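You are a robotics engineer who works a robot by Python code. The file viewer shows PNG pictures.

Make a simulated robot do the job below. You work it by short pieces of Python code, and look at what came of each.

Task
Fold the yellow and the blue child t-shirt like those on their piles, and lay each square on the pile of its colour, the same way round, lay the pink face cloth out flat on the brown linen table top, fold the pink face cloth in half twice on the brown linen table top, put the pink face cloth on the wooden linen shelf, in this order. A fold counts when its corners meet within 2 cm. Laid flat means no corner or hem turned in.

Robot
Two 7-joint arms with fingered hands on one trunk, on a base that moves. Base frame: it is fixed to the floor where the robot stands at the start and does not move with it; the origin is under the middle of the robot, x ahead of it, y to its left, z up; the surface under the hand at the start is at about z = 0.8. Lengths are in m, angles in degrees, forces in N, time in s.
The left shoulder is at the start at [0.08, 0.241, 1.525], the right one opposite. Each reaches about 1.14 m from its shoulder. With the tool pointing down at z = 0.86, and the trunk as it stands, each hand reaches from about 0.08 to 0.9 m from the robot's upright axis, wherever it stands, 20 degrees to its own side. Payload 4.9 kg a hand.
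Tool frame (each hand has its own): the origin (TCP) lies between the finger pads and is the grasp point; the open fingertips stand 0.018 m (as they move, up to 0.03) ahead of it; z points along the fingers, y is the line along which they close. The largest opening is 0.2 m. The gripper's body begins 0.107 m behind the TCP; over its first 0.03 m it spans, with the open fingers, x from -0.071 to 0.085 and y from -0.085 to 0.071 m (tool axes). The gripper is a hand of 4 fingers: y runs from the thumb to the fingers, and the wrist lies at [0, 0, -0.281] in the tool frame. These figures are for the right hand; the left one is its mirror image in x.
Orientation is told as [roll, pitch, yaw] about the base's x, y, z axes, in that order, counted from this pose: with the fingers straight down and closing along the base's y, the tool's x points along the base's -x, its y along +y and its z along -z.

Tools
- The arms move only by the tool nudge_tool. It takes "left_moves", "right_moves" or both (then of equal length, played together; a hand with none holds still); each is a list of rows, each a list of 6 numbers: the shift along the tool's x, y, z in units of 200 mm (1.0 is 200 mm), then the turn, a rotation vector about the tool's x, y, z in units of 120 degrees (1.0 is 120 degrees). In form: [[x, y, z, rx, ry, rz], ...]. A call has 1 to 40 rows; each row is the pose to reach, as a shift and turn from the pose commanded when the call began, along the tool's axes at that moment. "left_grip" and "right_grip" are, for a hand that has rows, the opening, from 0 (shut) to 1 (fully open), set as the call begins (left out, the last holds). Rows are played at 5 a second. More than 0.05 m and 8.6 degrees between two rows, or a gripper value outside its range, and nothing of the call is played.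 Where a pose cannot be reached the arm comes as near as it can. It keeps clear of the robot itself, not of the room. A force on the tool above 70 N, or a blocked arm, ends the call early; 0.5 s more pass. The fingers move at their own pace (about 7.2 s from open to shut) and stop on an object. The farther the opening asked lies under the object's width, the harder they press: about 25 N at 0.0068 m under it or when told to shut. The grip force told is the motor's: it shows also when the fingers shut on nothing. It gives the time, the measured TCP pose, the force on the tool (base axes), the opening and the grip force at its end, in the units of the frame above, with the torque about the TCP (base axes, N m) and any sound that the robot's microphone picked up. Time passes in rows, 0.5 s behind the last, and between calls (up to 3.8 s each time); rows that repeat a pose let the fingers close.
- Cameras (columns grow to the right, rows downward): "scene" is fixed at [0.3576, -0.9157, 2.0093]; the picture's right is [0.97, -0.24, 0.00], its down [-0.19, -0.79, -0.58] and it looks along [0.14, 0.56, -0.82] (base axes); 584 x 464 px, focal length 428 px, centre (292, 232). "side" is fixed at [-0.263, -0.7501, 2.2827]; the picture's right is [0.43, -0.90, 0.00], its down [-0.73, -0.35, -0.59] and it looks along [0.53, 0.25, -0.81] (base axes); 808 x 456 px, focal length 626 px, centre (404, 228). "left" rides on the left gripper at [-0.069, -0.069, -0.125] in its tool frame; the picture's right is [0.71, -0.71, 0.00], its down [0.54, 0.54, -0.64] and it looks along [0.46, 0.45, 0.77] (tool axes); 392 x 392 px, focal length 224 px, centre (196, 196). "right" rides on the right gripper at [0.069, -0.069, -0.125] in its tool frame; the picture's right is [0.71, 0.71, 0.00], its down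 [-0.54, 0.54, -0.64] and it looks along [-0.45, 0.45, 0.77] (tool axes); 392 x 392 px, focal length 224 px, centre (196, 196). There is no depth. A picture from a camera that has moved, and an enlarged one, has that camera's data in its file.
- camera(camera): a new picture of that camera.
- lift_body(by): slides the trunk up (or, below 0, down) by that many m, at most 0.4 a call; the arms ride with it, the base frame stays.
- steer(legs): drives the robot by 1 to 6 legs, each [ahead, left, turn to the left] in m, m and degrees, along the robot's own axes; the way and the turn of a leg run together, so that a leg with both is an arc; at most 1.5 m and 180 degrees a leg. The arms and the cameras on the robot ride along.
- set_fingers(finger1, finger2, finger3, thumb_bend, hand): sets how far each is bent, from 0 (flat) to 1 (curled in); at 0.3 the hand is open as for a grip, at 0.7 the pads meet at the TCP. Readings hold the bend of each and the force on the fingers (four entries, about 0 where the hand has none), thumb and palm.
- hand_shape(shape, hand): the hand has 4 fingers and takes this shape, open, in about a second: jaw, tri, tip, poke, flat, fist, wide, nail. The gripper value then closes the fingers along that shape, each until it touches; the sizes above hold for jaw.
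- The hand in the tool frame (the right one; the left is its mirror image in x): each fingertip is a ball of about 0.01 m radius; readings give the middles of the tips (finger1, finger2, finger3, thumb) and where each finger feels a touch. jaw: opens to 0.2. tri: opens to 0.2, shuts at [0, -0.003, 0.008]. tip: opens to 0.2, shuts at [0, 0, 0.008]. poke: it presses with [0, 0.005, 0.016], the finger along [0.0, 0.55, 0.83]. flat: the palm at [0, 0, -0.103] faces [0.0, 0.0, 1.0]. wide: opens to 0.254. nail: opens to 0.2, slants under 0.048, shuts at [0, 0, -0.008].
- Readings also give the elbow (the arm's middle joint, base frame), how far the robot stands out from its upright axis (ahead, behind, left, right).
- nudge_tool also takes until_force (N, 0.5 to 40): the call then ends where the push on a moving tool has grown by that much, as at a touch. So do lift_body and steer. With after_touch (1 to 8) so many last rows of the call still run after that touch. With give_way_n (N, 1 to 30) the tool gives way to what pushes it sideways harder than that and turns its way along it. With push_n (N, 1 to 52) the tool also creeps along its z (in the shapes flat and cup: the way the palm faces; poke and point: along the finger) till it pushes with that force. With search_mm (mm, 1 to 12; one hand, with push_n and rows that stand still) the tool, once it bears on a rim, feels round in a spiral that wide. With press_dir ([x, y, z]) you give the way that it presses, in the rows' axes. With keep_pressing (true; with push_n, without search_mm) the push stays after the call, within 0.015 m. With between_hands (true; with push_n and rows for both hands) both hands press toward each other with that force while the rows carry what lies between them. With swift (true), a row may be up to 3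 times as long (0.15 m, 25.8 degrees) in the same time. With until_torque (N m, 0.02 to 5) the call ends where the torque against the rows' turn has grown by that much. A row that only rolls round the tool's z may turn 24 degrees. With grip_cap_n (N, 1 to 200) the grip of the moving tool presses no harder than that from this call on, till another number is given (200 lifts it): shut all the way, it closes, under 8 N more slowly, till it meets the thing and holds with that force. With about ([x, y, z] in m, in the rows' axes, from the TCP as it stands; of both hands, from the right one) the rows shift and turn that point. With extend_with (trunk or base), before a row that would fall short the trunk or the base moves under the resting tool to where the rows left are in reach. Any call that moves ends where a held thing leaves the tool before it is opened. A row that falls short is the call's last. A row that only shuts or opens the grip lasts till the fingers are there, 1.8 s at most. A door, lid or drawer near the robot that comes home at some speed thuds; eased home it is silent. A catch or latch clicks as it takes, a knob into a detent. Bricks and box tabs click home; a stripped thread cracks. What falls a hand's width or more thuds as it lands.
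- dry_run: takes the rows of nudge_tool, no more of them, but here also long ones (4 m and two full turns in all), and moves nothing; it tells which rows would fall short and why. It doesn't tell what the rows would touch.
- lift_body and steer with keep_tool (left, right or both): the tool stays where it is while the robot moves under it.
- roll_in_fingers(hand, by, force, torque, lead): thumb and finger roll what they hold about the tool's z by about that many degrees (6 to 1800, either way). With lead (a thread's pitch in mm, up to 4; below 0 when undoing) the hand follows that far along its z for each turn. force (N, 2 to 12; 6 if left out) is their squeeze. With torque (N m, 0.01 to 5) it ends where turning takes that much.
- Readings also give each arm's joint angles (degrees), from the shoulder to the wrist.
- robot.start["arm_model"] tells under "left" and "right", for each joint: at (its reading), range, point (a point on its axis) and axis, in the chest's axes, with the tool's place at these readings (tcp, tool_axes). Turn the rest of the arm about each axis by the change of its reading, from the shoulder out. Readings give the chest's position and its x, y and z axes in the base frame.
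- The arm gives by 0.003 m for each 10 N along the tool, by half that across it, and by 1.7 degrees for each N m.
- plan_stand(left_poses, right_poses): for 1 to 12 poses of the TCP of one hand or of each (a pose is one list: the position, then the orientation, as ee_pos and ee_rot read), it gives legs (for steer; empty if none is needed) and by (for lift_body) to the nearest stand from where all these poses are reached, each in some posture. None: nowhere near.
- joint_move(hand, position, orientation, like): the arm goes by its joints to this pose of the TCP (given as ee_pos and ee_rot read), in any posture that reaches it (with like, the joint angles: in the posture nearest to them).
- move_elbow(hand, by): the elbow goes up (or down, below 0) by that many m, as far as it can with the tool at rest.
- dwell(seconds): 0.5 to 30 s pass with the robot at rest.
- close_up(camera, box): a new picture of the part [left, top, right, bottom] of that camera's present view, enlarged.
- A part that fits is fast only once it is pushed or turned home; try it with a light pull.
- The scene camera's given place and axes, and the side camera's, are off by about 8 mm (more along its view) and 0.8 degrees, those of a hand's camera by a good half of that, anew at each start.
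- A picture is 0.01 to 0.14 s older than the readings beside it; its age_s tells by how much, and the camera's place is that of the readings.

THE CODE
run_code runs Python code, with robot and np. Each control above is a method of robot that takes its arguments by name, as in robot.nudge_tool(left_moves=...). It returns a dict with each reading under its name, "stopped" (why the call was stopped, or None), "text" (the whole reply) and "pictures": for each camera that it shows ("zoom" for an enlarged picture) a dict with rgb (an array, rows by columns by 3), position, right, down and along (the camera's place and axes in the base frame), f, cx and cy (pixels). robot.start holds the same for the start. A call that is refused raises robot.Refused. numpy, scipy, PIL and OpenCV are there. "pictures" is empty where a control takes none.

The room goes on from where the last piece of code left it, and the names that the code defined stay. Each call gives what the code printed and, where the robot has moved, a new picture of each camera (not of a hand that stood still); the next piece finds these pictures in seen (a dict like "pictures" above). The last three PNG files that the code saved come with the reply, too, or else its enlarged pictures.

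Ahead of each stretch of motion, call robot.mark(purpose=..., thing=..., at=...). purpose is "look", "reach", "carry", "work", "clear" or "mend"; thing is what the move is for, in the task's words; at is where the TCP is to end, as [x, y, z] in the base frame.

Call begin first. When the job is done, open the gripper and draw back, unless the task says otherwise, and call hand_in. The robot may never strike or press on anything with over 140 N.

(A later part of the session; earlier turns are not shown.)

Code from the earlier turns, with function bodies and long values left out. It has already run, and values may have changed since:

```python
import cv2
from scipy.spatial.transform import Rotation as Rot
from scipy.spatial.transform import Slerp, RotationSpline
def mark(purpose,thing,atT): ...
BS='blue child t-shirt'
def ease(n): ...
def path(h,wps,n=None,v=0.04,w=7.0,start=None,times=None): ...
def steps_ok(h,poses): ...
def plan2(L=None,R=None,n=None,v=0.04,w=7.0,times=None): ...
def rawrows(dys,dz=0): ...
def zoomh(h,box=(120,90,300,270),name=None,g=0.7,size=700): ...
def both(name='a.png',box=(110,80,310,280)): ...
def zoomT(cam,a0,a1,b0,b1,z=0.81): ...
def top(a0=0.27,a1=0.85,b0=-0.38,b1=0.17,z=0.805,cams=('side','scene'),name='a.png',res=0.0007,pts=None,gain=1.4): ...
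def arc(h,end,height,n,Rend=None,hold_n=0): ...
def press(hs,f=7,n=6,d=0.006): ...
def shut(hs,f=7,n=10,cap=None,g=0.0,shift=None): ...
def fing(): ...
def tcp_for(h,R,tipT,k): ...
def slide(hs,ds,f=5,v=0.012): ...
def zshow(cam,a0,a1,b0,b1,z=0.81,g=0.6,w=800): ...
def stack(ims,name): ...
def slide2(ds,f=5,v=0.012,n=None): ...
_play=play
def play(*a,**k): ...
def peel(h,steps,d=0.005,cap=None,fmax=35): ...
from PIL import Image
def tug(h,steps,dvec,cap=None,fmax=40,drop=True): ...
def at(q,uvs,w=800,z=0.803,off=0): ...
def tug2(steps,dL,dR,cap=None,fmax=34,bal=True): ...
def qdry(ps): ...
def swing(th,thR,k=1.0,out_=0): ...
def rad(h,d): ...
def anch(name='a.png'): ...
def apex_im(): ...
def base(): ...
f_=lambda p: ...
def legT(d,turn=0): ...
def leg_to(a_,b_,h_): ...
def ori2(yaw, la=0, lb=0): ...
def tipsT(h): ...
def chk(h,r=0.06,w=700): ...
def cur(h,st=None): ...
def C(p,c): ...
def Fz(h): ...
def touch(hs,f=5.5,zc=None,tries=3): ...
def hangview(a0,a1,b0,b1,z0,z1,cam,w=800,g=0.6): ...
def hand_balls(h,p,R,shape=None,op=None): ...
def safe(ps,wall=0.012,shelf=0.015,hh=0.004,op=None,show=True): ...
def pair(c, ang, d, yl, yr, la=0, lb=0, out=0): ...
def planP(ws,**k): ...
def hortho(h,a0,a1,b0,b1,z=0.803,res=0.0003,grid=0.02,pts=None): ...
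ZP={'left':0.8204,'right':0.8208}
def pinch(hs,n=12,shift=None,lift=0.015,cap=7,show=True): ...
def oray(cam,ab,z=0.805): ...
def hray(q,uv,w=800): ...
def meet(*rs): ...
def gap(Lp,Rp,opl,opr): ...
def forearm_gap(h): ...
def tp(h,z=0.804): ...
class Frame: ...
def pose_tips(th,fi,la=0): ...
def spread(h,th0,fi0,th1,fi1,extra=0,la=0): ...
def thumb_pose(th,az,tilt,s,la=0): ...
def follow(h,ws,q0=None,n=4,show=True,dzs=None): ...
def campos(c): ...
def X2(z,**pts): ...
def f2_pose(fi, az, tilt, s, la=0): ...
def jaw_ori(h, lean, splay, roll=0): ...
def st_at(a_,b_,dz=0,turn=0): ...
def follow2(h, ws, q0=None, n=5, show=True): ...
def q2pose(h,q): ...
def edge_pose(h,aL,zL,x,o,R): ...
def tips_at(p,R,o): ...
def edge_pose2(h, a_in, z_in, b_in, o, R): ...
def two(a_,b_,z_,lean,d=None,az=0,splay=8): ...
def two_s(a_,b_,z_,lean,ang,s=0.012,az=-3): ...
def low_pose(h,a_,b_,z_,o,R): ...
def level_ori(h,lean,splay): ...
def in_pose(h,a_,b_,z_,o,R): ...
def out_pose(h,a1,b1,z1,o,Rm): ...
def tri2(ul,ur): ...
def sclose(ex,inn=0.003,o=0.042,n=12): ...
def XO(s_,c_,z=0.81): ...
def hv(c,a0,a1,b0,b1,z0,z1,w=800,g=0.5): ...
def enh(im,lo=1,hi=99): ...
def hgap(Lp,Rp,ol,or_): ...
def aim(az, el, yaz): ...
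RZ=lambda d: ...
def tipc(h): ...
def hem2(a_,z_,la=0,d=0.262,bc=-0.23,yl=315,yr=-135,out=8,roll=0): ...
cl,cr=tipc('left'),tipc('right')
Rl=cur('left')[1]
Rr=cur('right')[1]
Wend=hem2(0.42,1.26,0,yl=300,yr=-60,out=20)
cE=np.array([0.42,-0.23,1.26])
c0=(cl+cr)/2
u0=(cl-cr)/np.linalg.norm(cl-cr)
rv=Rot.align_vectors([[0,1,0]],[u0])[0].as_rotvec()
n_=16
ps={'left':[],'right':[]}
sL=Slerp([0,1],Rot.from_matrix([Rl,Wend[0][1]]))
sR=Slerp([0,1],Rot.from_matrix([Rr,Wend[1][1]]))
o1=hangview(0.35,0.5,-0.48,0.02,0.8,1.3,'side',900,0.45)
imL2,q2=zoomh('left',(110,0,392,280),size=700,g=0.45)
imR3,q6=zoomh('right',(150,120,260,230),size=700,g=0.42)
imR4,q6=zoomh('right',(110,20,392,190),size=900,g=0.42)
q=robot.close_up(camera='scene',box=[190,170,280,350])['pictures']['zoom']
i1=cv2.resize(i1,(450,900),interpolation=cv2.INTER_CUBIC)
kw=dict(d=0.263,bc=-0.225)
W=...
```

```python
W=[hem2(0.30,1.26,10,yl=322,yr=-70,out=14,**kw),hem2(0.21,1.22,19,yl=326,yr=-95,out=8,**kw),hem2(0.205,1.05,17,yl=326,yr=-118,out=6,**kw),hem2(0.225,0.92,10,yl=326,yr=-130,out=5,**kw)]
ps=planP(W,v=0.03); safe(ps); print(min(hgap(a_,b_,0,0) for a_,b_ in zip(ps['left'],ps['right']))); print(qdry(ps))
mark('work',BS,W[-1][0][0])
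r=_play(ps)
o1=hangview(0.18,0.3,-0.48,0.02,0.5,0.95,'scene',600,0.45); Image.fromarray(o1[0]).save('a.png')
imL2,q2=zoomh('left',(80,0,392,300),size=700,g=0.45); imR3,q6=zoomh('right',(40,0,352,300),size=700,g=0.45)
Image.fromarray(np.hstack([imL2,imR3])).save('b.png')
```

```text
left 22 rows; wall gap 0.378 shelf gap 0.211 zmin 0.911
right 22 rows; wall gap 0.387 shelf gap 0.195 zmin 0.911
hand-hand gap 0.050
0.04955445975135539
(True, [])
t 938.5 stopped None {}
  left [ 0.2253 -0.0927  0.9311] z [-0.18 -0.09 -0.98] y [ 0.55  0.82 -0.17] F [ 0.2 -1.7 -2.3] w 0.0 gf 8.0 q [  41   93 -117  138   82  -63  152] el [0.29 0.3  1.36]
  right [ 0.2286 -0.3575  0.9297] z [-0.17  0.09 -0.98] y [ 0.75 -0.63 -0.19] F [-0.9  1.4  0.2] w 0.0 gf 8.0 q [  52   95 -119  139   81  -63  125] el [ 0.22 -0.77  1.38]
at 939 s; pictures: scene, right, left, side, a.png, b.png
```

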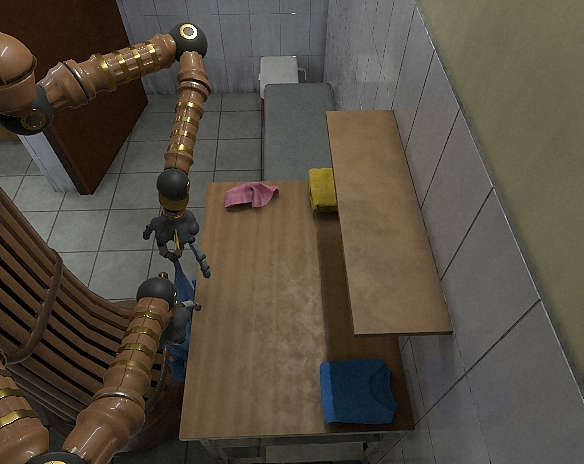

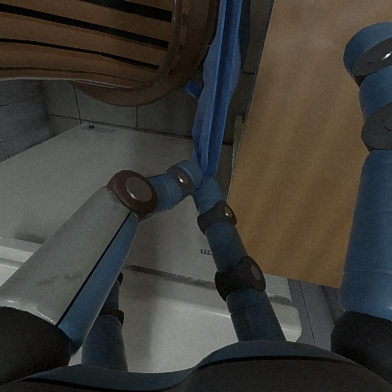

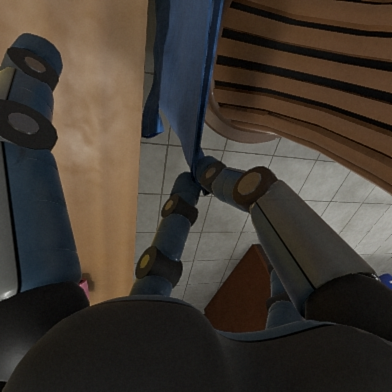

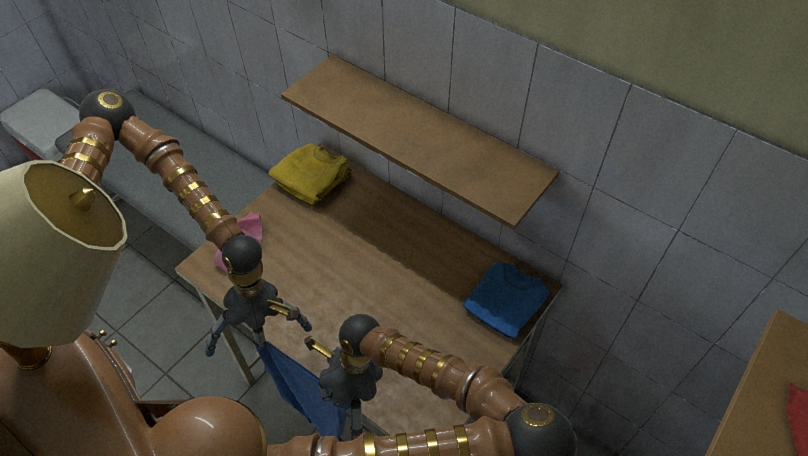

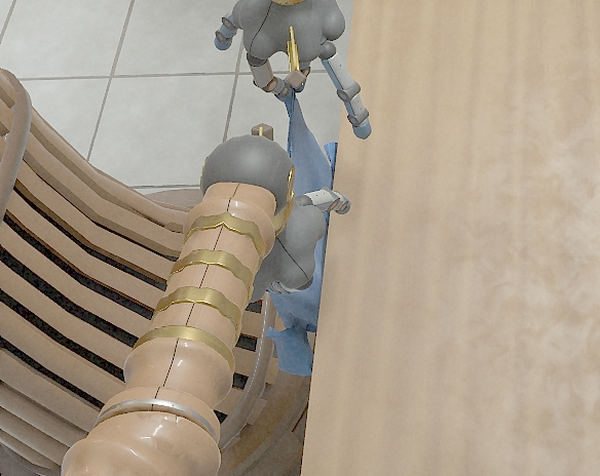

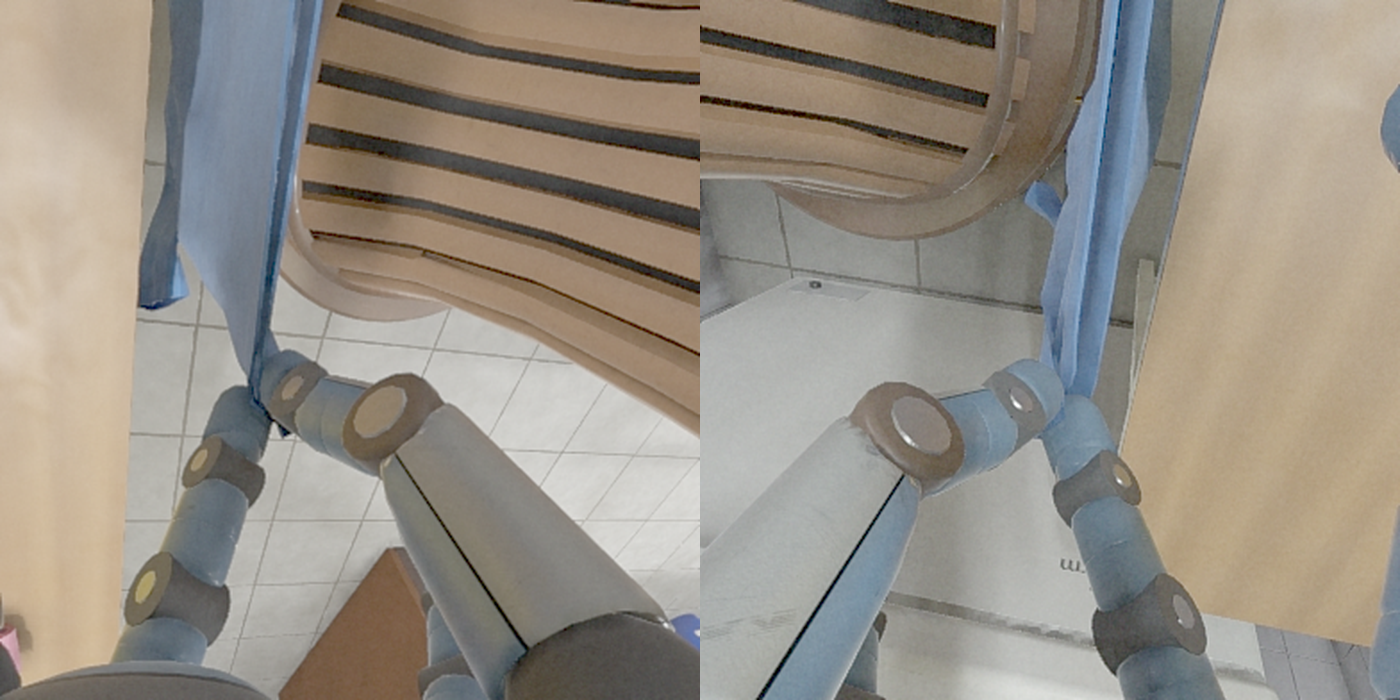

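```python
kw2=dict(yl=326,yr=-130,d=0.263,bc=-0.225)
W=[hem2(0.31,0.865,7,out=2,**kw2),hem2(0.44,0.845,4,out=0,**kw2)]
ps=planP(W,v=0.022); safe(ps); r=_play(ps)
o1=hangview(0.18,0.45,-0.48,0.02,0.6,0.85,'side',900,0.45); Image.fromarray(o1[0]).save('a.png')
o2=hangview(0.18,0.45,-0.48,0.02,0.6,0.85,'scene',700,0.45); Image.fromarray(o2[0]).save('b.png')
```

```text
left 13 rows; wall gap 0.301 shelf gap 0.175 zmin 0.838
right 13 rows; wall gap 0.328 shelf gap 0.175 zmin 0.837
hand-hand gap 0.025
t 945.7 stopped None {}
  left [ 0.4399 -0.0927  0.856 ] z [-0.07 -0.   -1.  ] y [ 0.56  0.83 -0.04] F [-0.7 -1.1 -1.3] w 0.0 gf 7.9 q [  31   90 -119  106   85  -64  131] el [0.33 0.24 1.33]
  right [ 0.4411 -0.3568  0.8567] z [-0.07 -0.   -1.  ] y [ 0.77 -0.64 -0.05] F [-2.8  0.6  0.1] w 0.0 gf 7.8 q [  40   90 -119  108   84  -64  109] el [ 0.29 -0.7   1.34]
at 946 s; pictures: scene, right, left, side, a.png, b.png
```

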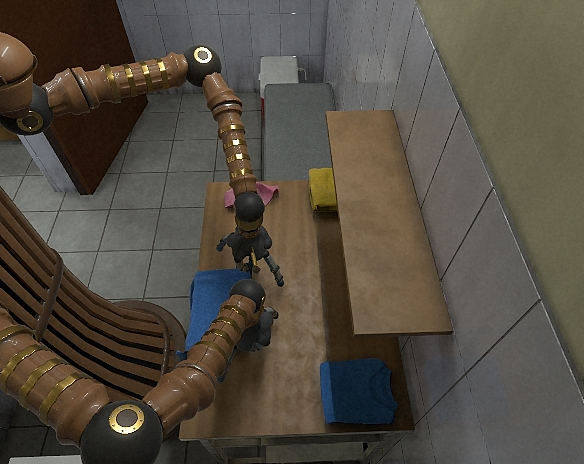

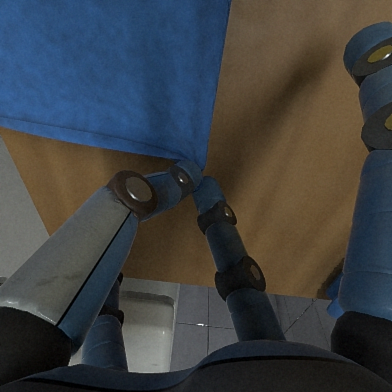

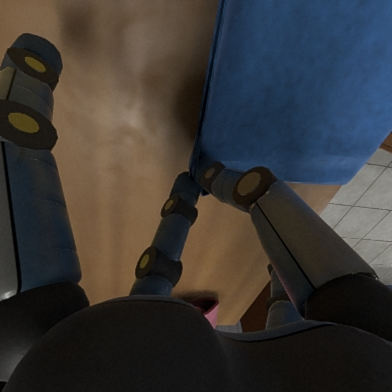

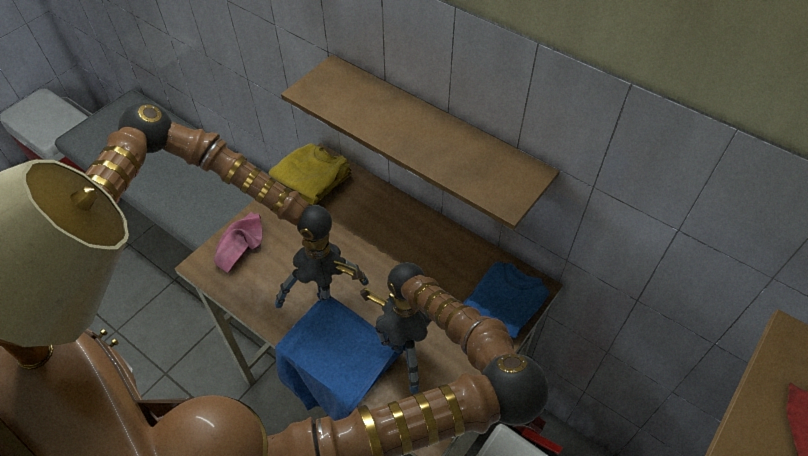

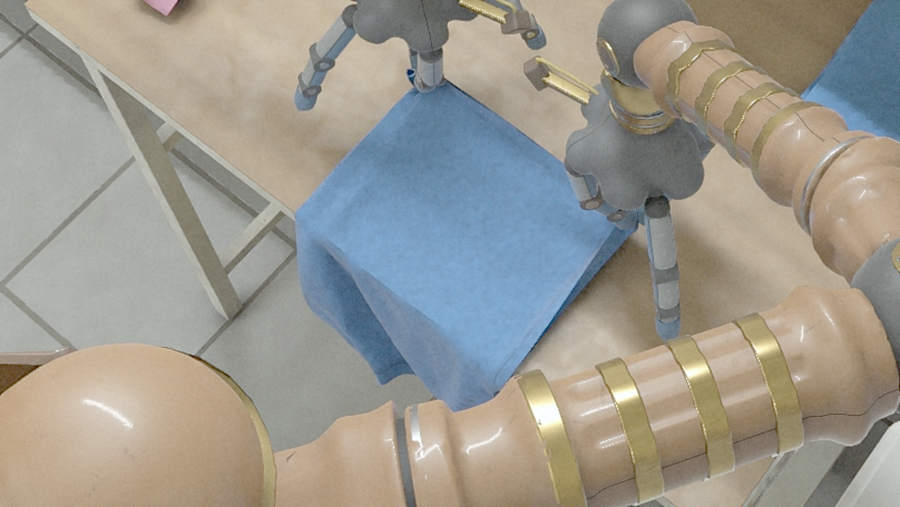

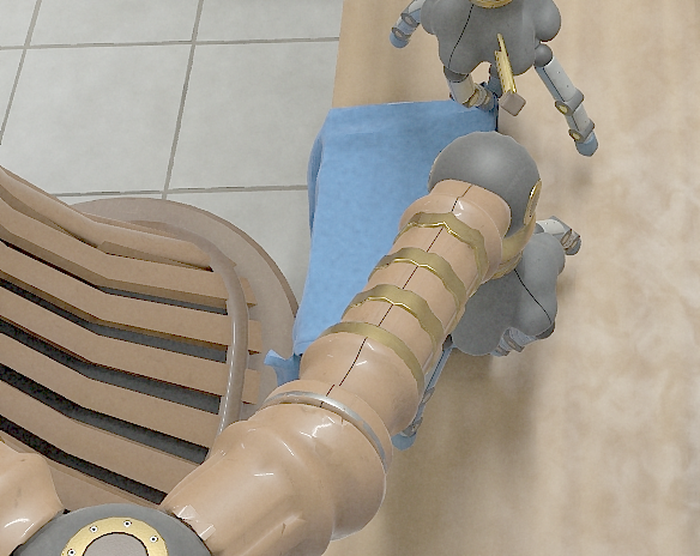

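```python
W=[hem2(0.54,0.835,2,out=0,**kw2),hem2(0.60,0.828,0,out=0,**kw2)]
ps=planP(W,v=0.016); safe(ps); r=_play(ps)
top(0.2,0.70,-0.50,0.05,z=0.805,name='a.png',res=0.0008,gain=1.8)
o1=hangview(0.2,0.45,-0.48,0.02,0.72,0.85,'side',900,0.45); Image.fromarray(o1[0]).save('b.png')
```

```text
left 13 rows; wall gap 0.142 shelf gap 0.052 zmin 0.821
right 13 rows; wall gap 0.169 shelf gap 0.052 zmin 0.821
hand-hand gap 0.025
t 949.7 stopped None {}
  left [ 0.6006 -0.0934  0.8391] z [ 0.01  0.   -1.  ] y [0.55 0.83 0.01] F [-1.5 -0.8  0. ] w 0.0 gf 8.2 q [  23   86 -116   79   90  -64  114] el [0.35 0.18 1.3 ]
  right [ 0.6004 -0.3577  0.8395] z [ 0.01 -0.01 -1.  ] y [ 0.76 -0.64  0.01] F [-2.4  1.3  0.5] w 0.0 gf 8.1 q [  30   86 -116   82   88  -64   92] el [ 0.32 -0.64  1.31]
at 950 s; pictures: scene, right, left, side, a.png, b.png
```

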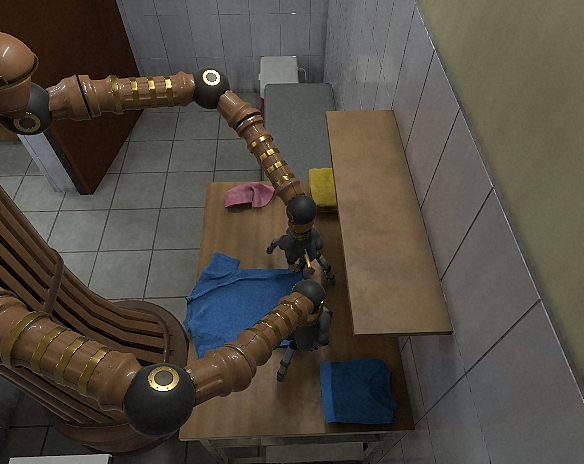

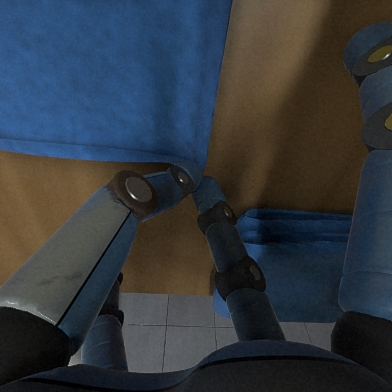

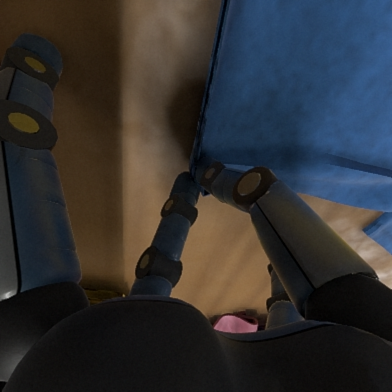

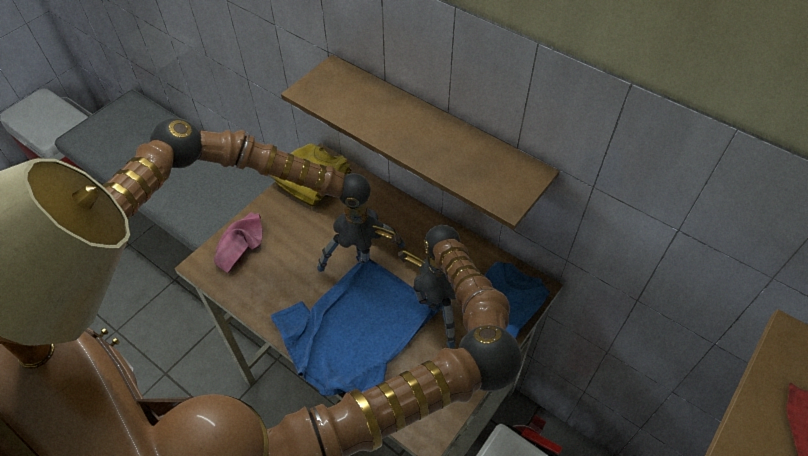

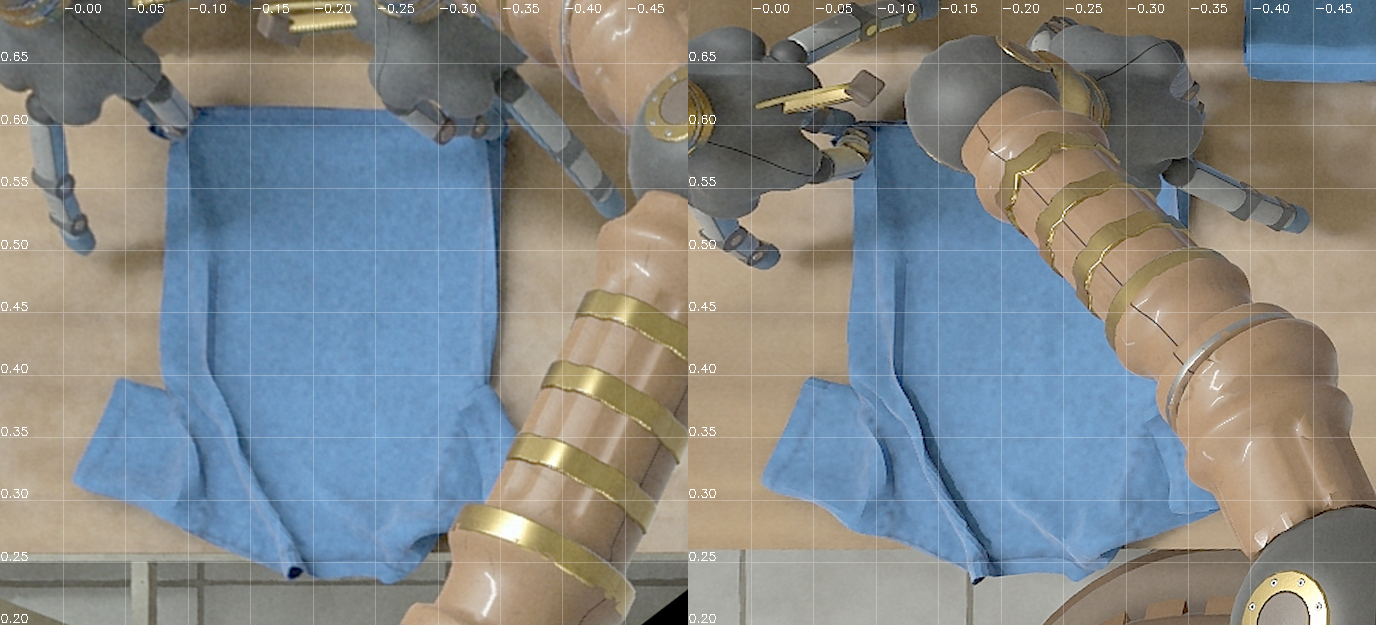

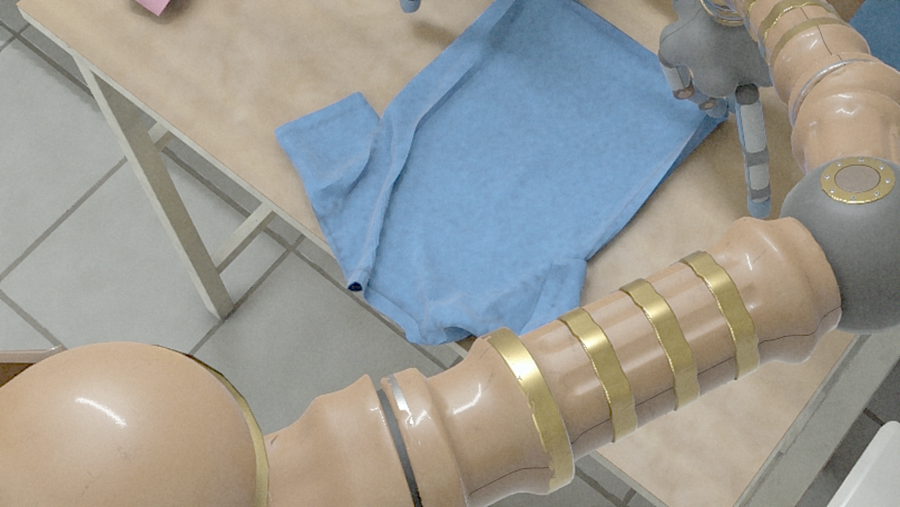

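```python
W=[hem2(0.645,0.822,-4,out=0,**kw2),hem2(0.655,0.8155,-5,out=0,**kw2)]
ps=planP(W,v=0.014); safe(ps); r=_play(ps,show=False)
mark('clear',BS,[0.37,-0.03,0.90])
ps={}
for i,h in enumerate(('left','right')):
    p0_,Rm=W[-1][i]; sg=1-2*i
    ps[h]=[(p0_+np.array([0.001*k,sg*0.001*k,0.001*max(0,k-1)]),Rm) for k in range(1,6)]
    ps[h]+=path(h,[(p0_+[0.005,sg*0.012,0.035],Rm),(np.array([0.55,-0.225+sg*0.19,0.91]),ori2(290 if i==0 else -110,0,sg*5)),(np.array([0.42,-0.225+sg*0.21,0.92]),ori2(260 if i==0 else -80,0,sg*8))],start=ps[h][-1],n=13)
safe(ps,op=0.03,shelf=0.01); print([steps_ok(h,ps[h]) for h in ps])
r=_play(ps,lg=0.12,rg_=0.12)
top(0.25,0.72,-0.50,0.05,z=0.805,name='a.png',res=0.0008,gain=1.8)
imL2,q2=zoomh('left',(0,0,392,392),size=700,g=0.45); imR3,q6=zoomh('right',(0,0,392,392),size=700,g=0.45)
Image.fromarray(np.hstack([imL2,imR3])).save('b.png')
```

```text
left 5 rows; wall gap 0.089 shelf gap 0.039 zmin 0.808
right 5 rows; wall gap 0.116 shelf gap 0.039 zmin 0.808
hand-hand gap 0.025
left 18 rows; wall gap 0.084 shelf gap 0.005 zmin 0.807
Traceback (most recent call last):
  File "code385", line 9, in <module>
    safe(ps,op=0.03,shelf=0.01); print([steps_ok(h,ps[h]) for h in ps])
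    ~~~~^^^^^^^^^^^^^^^^^^^^^^^
  File "code131", line 19, in safe
    assert w>wall and s>shelf
           ^^^^^^^^^^^^^^^^^^
AssertionError
at 951 s; pictures: scene, right, left, side
```

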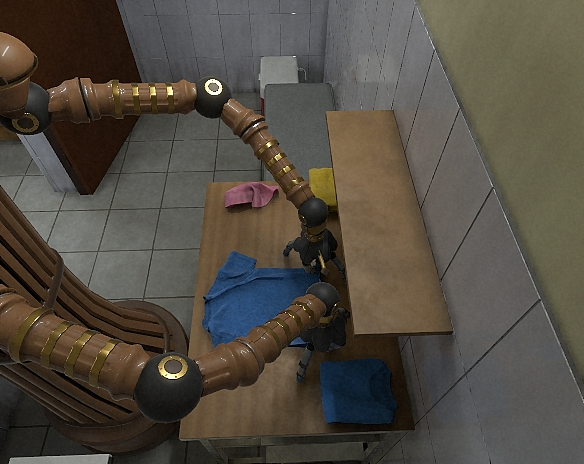

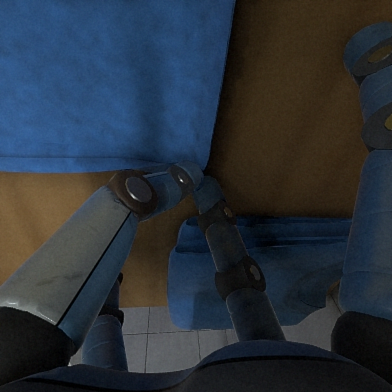

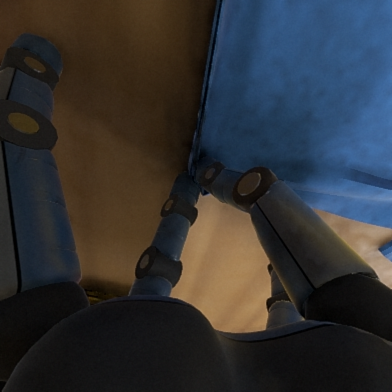

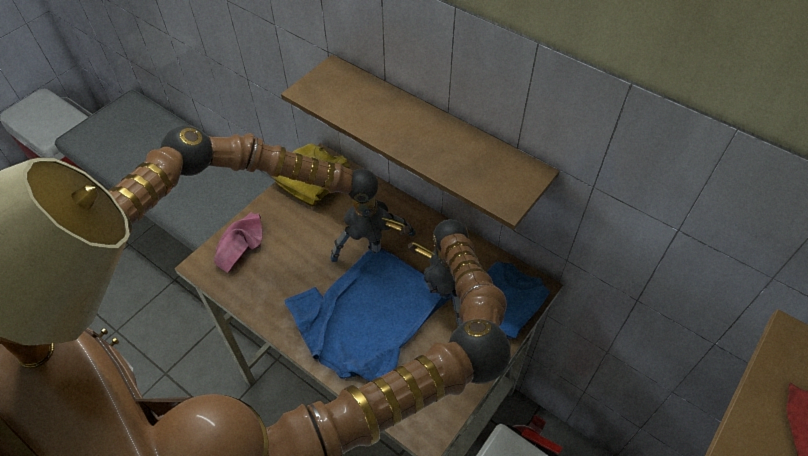

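```python
ps={}
for i,h in enumerate(('left','right')):
    p0_,Rm=W[-1][i]; sg=1-2*i; ya=326 if i==0 else -130
    ps[h]=[(p0_+np.array([0.001*k,sg*0.001*k,0.001*max(0,k-1)]),ori2(ya,-5-k*0.8,0)) for k in range(1,5)]
    ps[h]+=path(h,[(p0_+[0.003,sg*0.012,0.035],ori2(ya,-14,0)),(np.array([0.55,-0.225+sg*0.19,0.91]),ori2(295 if i==0 else -112,-8,sg*5)),(np.array([0.42,-0.225+sg*0.21,0.92]),ori2(260 if i==0 else -80,0,sg*8))],start=ps[h][-1],n=14)
safe(ps,op=0.04,shelf=0.01); print([steps_ok(h,ps[h]) for h in ps])
r=_play(ps,lg=0.2,rg_=0.2)
top(0.25,0.72,-0.50,0.05,z=0.805,name='a.png',res=0.0008,gain=1.8)
imL2,q2=zoomh('left',(0,0,392,392),size=700,g=0.45); imR3,q6=zoomh('right',(0,0,392,392),size=700,g=0.45)
Image.fromarray(np.hstack([imL2,imR3])).save('b.png')
```

```text
left 18 rows; wall gap 0.086 shelf gap 0.043 zmin 0.807
right 18 rows; wall gap 0.113 shelf gap 0.043 zmin 0.806
hand-hand gap 0.027
[(np.float64(0.03032433956476962), np.float64(6.4556658154856335)), (np.float64(0.034851925927109395), np.float64(5.377457829700804))]
t 955.3 stopped None {}
  left [ 0.4194 -0.0153  0.9187] z [ 0.01 -0.14 -0.99] y [ 0.98 -0.17  0.03] F [-1.3  0.  -0.8] w 0.0401 gf 0.1 q [  47   98 -119  119   85  -53   61] el [0.26 0.34 1.4 ]
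  right [ 0.4194 -0.4355  0.9185] z [ 0.01  0.14 -0.99] y [0.99 0.17 0.03] F [1.1 0.6 0. ] w 0.041 gf 0.1 q [  56   98 -118  118   87  -54   50] el [ 0.2  -0.79  1.4 ]
at 955 s; pictures: scene, right, left, side, a.png, b.png
```

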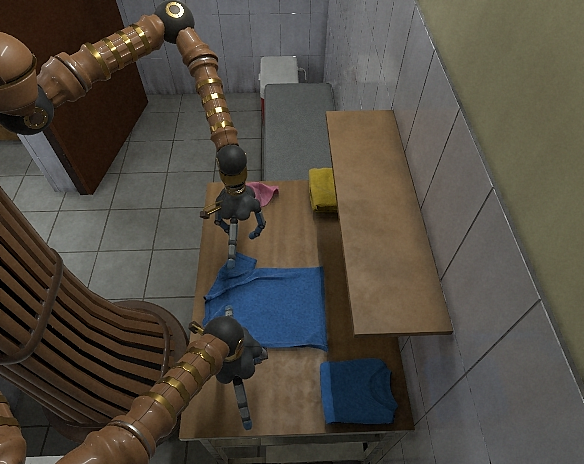

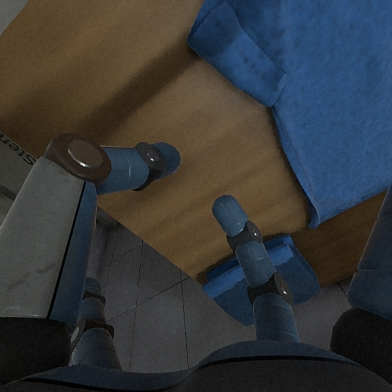

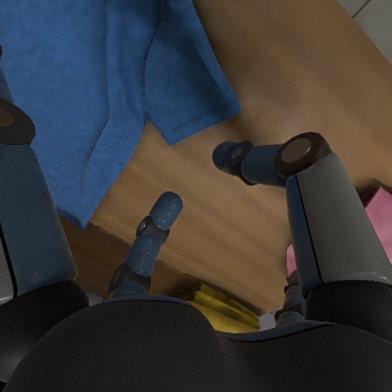

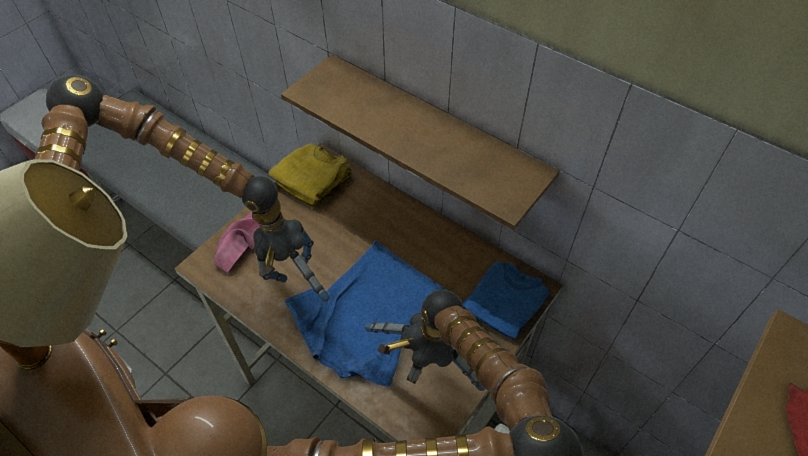

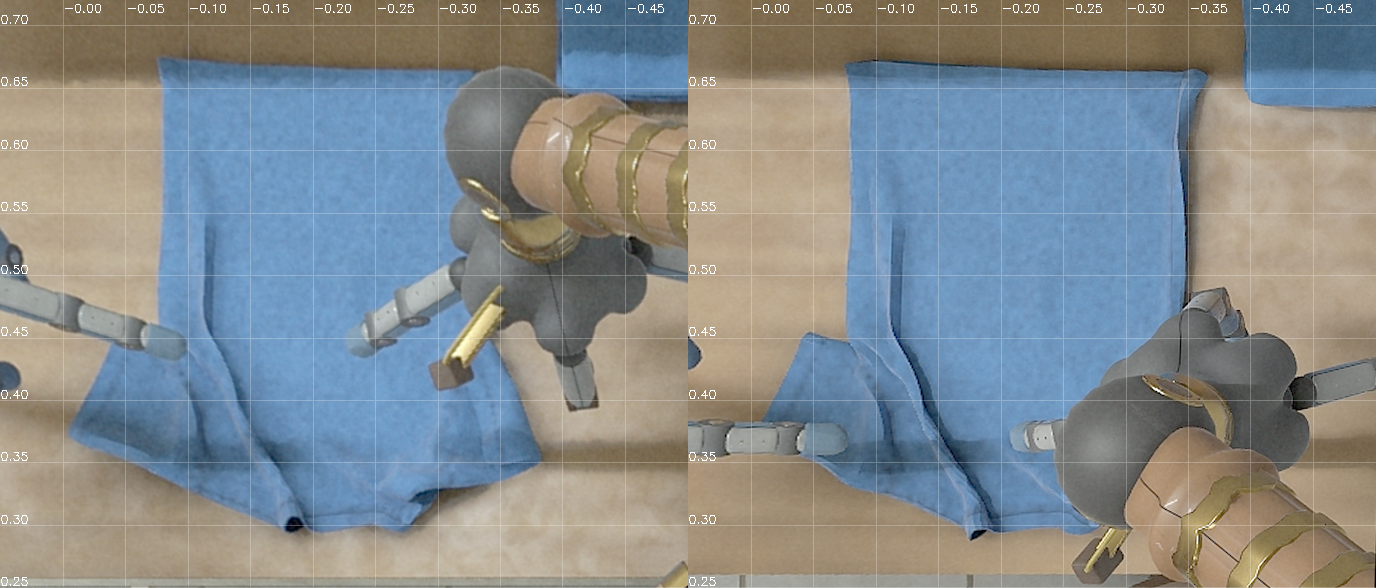

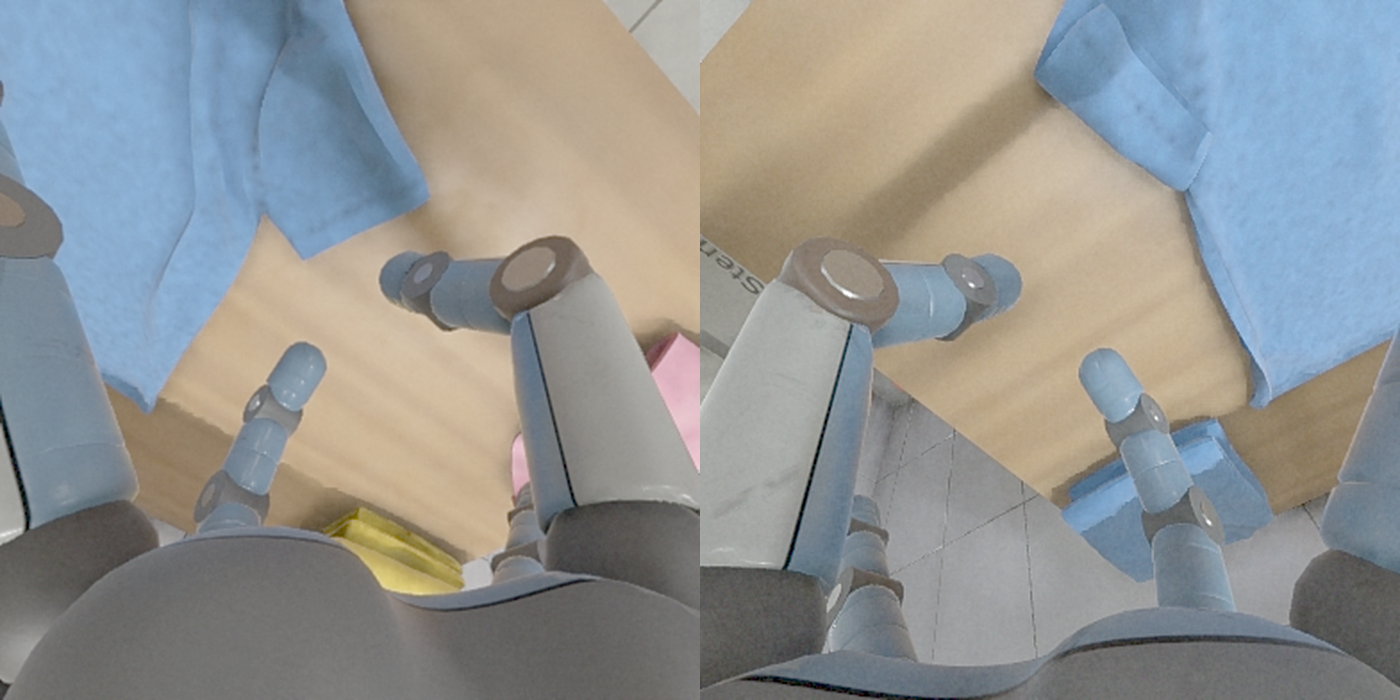

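```python
a1_=hortho('left',0.28,0.50,-0.20,0.02,z=0.806,res=0.0003); b1_=hortho('right',0.28,0.50,-0.44,-0.22,z=0.806,res=0.0003)
Image.fromarray(np.hstack([a1_,b1_])).save('c.png')
imR3,q6=zoomh('right',(170,0,320,150),size=800,g=0.45); Image.fromarray(np.hstack([imR3,enh(imR3)])).save('b.png')
im,q=zshow('side',0.28,0.47,-0.42,-0.22,z=0.81,g=0.5,w=900); Image.fromarray(im).save('a.png')
```

```text
at 955 s; pictures: c.png, b.png, a.png
```

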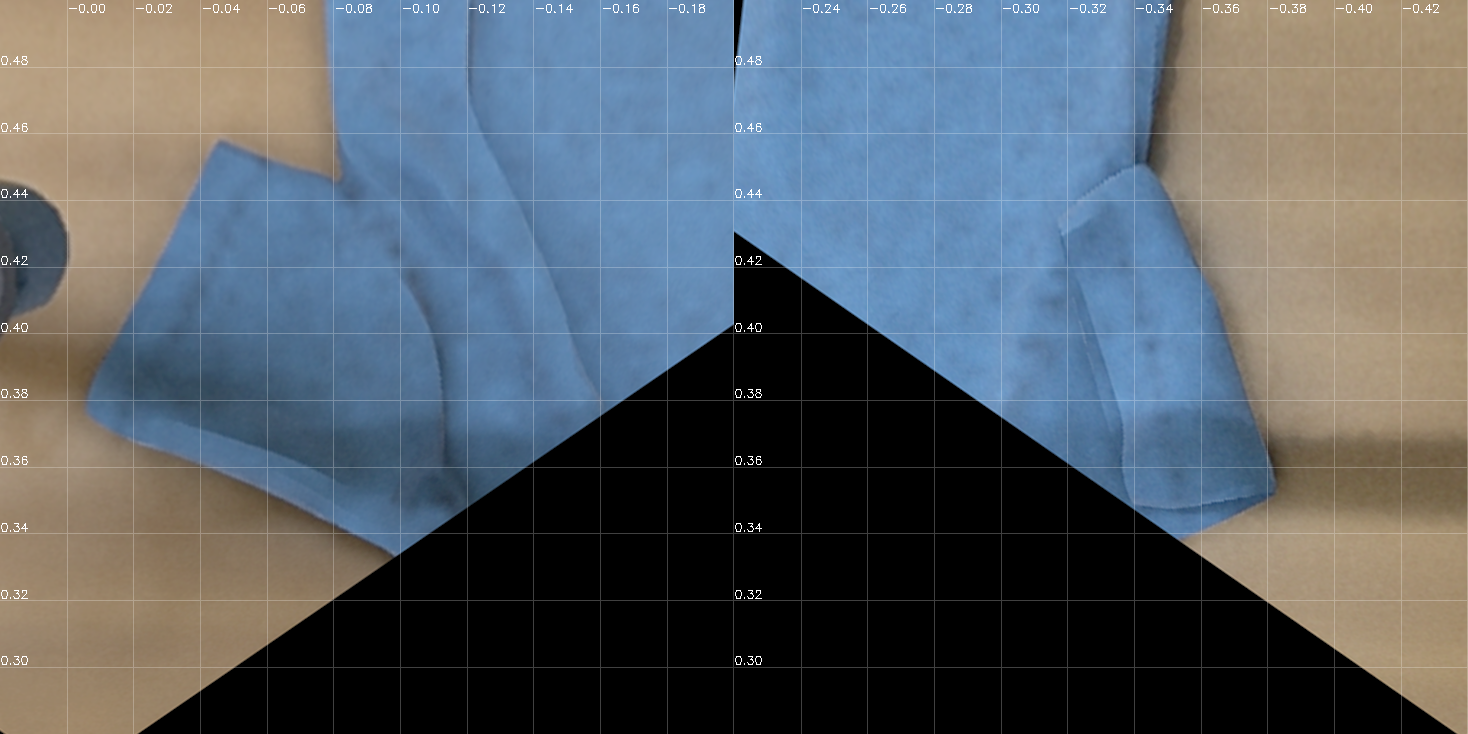

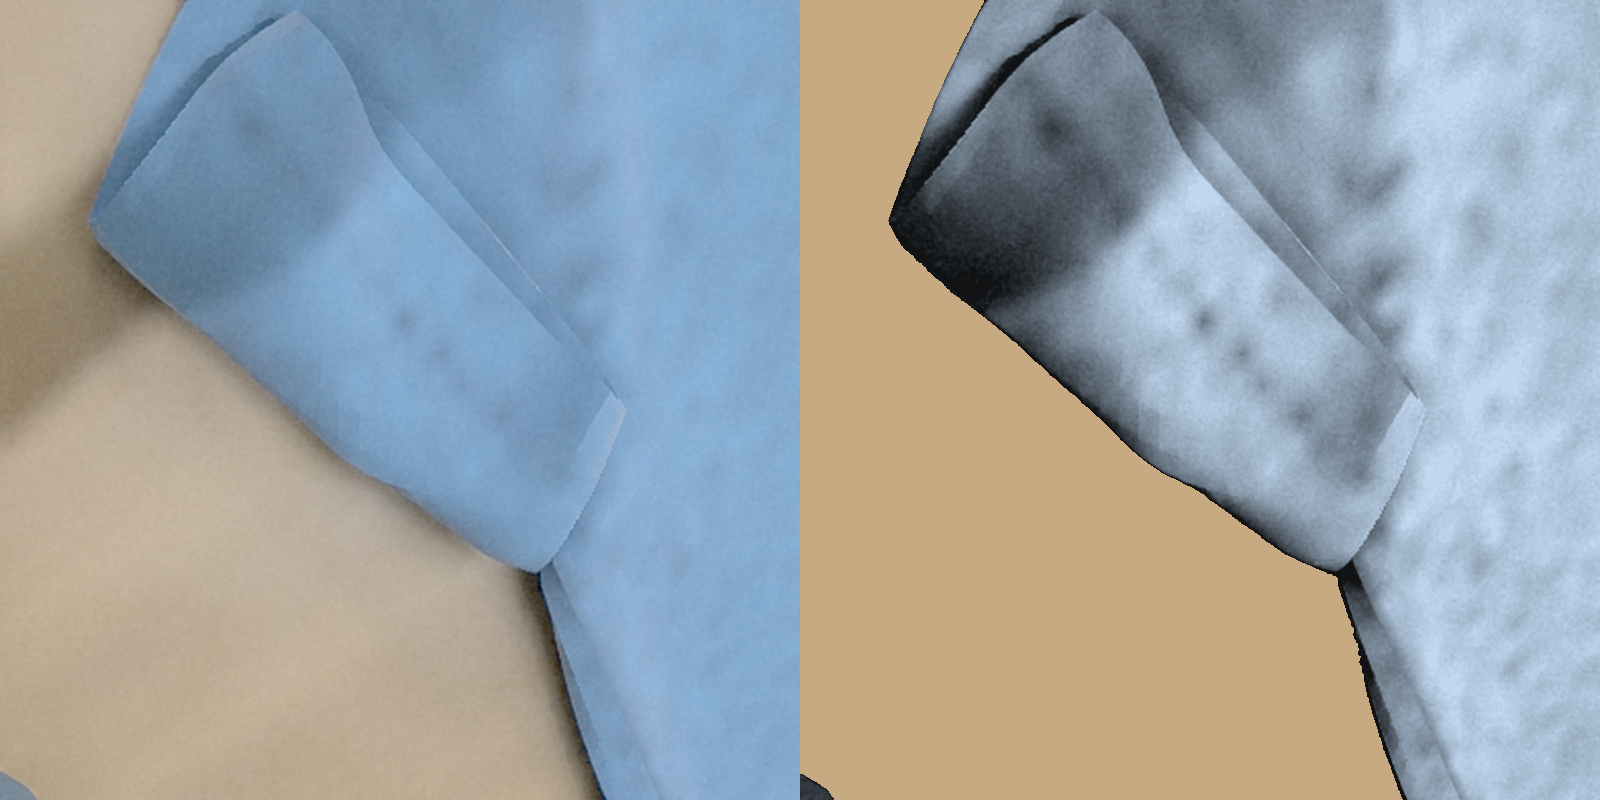

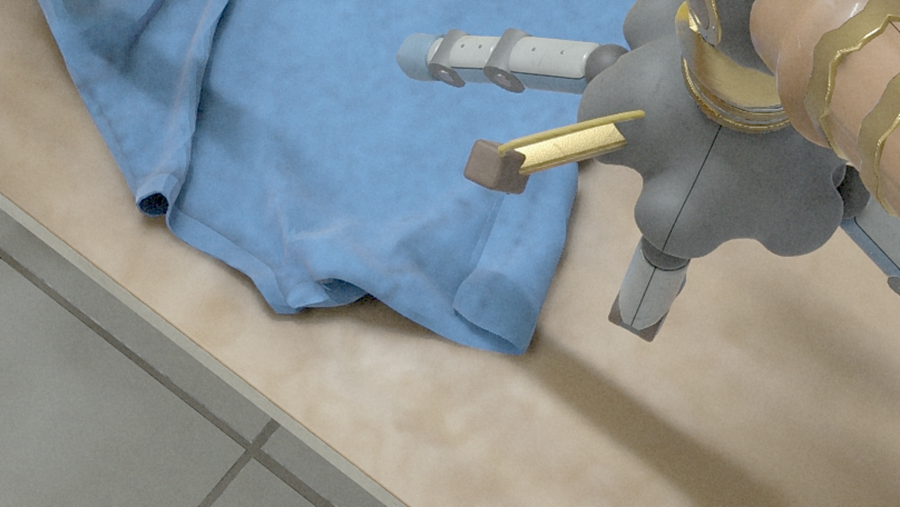

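```python
def flatp(h,c,yaz,dz=0,la=0,lb=0): return np.array([c[0],c[1],ZP[h]+dz]),ori2(yaz-90,la,lb)
gl=flatp('left',(0.406,-0.060),18,0.0); gr=flatp('right',(0.3915,-0.342),14,0.002)
up_=lambda g,d:(g[0]+[0,0,d],g[1])
ps=plan2(L=[up_(gl,0.03),up_(gl,0.006),gl],R=[up_(gr,0.035),up_(gr,0.006),gr],times=np.array([6,9,11.]),n=11); safe(ps)
mark('work',BS,gr[0]+[0.018,-0.075,0])
r=_play(ps); print(tipsT('left')[[1,3]].round(4),tipsT('right')[[1,3]].round(4))
imL2,q2=zoomh('left',(100,70,320,290),size=700,g=0.45); imR3,q6=zoomh('right',(80,70,300,290),size=700,g=0.45)
Image.fromarray(np.hstack([imL2,imR3])).save('b.png')
```

```text
left 11 rows; wall gap 0.368 shelf gap 0.217 zmin 0.802
right 11 rows; wall gap 0.371 shelf gap 0.217 zmin 0.805
hand-hand gap 0.044
t 958.6 stopped None {}
  left [ 0.4058 -0.0604  0.8207] z [-0.01  0.   -1.  ] y [ 0.95  0.31 -0.01] F [-0.6  1.2  1.4] w 0.0395 gf 0.0 q [  34   90 -125  113   75  -58  101] el [0.31 0.26 1.33]
  right [ 0.3913 -0.3418  0.8238] z [-0.  0. -1.] y [ 0.97  0.25 -0.  ] F [-0.7  2.4  3.5] w 0.041 gf 0.1 q [  38   90 -126  116   73  -58   68] el [ 0.29 -0.69  1.33]
[[ 0.4339 -0.0515  0.8133]
 [ 0.3768 -0.0697  0.8129]] [[ 0.4205 -0.3349  0.8156]
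 [ 0.3627 -0.3491  0.8161]]
at 959 s; pictures: scene, right, left, side, b.png
```

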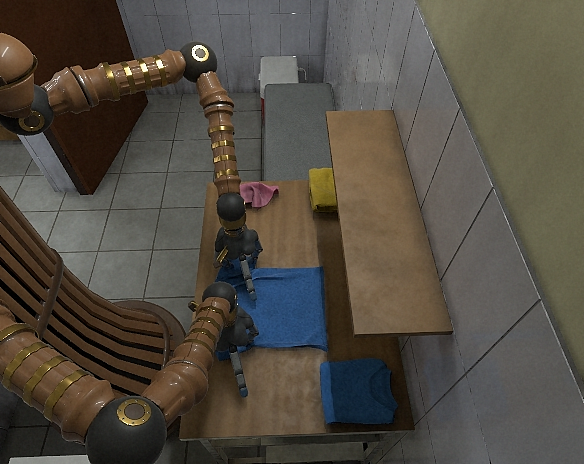

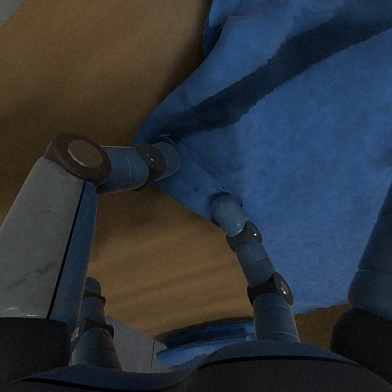

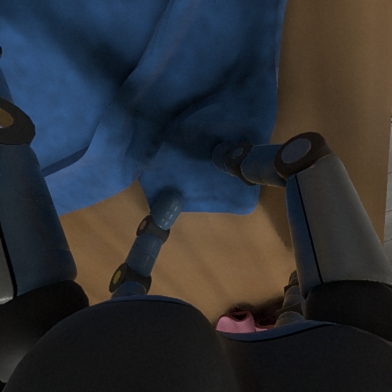

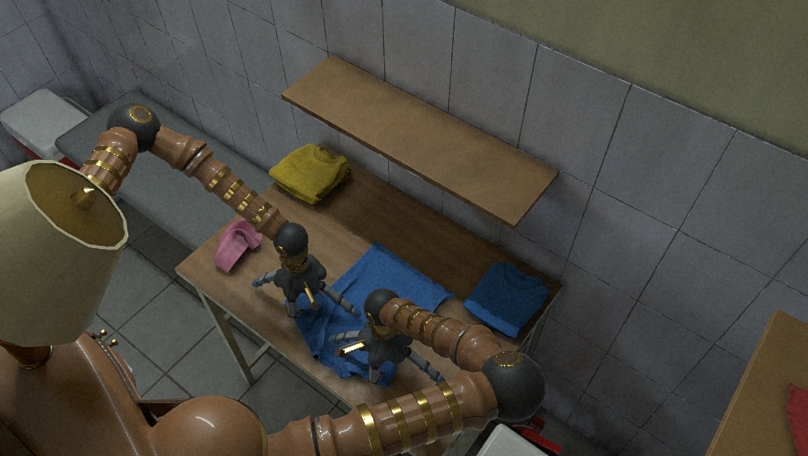

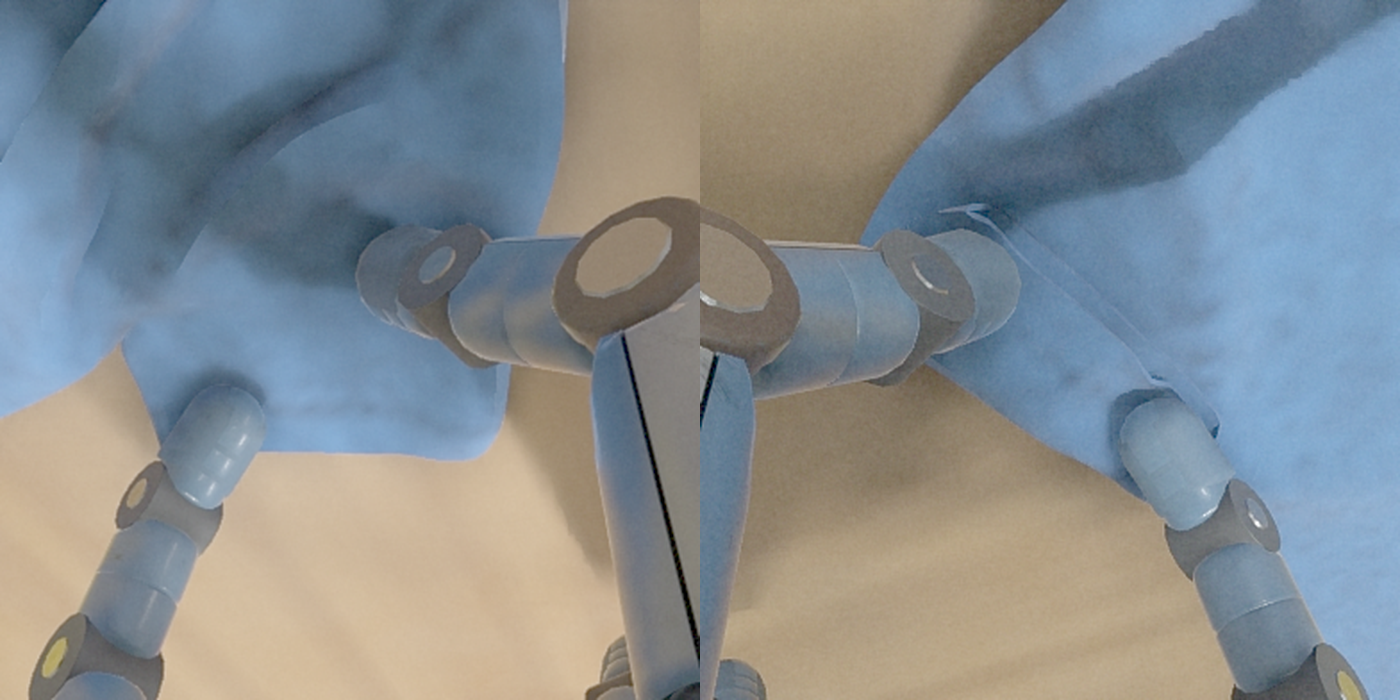

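```python
gl2=(gl[0]+[0.002,0.026,-0.001],gl[1]); gr2=(gr[0]+[0.008,-0.05,0.0003],gr[1])
ps=plan2(L=[(gl[0]+[0.001,0.018,-0.001],gl[1]),gl2],R=[(gr[0]+[0.001,-0.014,0.0005],gr[1]),gr2],times=np.array([4,10.]),n=11)
r=_play(ps,check=False); print(tipsT('left')[[1,3]].round(4),tipsT('right')[[1,3]].round(4))
imL2,q2=zoomh('left',(60,0,360,300),size=700,g=0.45); imR3,q6=zoomh('right',(60,0,360,300),size=700,g=0.45)
Image.fromarray(np.hstack([imL2,imR3])).save('b.png')
top(0.25,0.72,-0.50,0.05,z=0.805,name='a.png',res=0.0008,gain=1.8)
```

```text
t 961.2 stopped None {}
  left [ 0.4087 -0.035   0.8204] z [-0.   -0.01 -1.  ] y [ 0.95  0.31 -0.  ] F [-1.3 -1.8  4.6] w 0.0394 gf 0.0 q [  37   90 -126  113   74  -57   99] el [0.3  0.28 1.34]
  right [ 0.399  -0.3921  0.8227] z [ 0. -0. -1.] y [0.97 0.24 0.  ] F [-1.   2.5  3.4] w 0.0412 gf 0.0 q [  43   92 -127  115   73  -56   63] el [ 0.27 -0.72  1.35]
[[ 0.4375 -0.0258  0.8127]
 [ 0.3806 -0.0446  0.8119]] [[ 0.4283 -0.3855  0.8146]
 [ 0.3704 -0.3992  0.8149]]
at 961 s; pictures: scene, right, left, side, b.png, a.png
```

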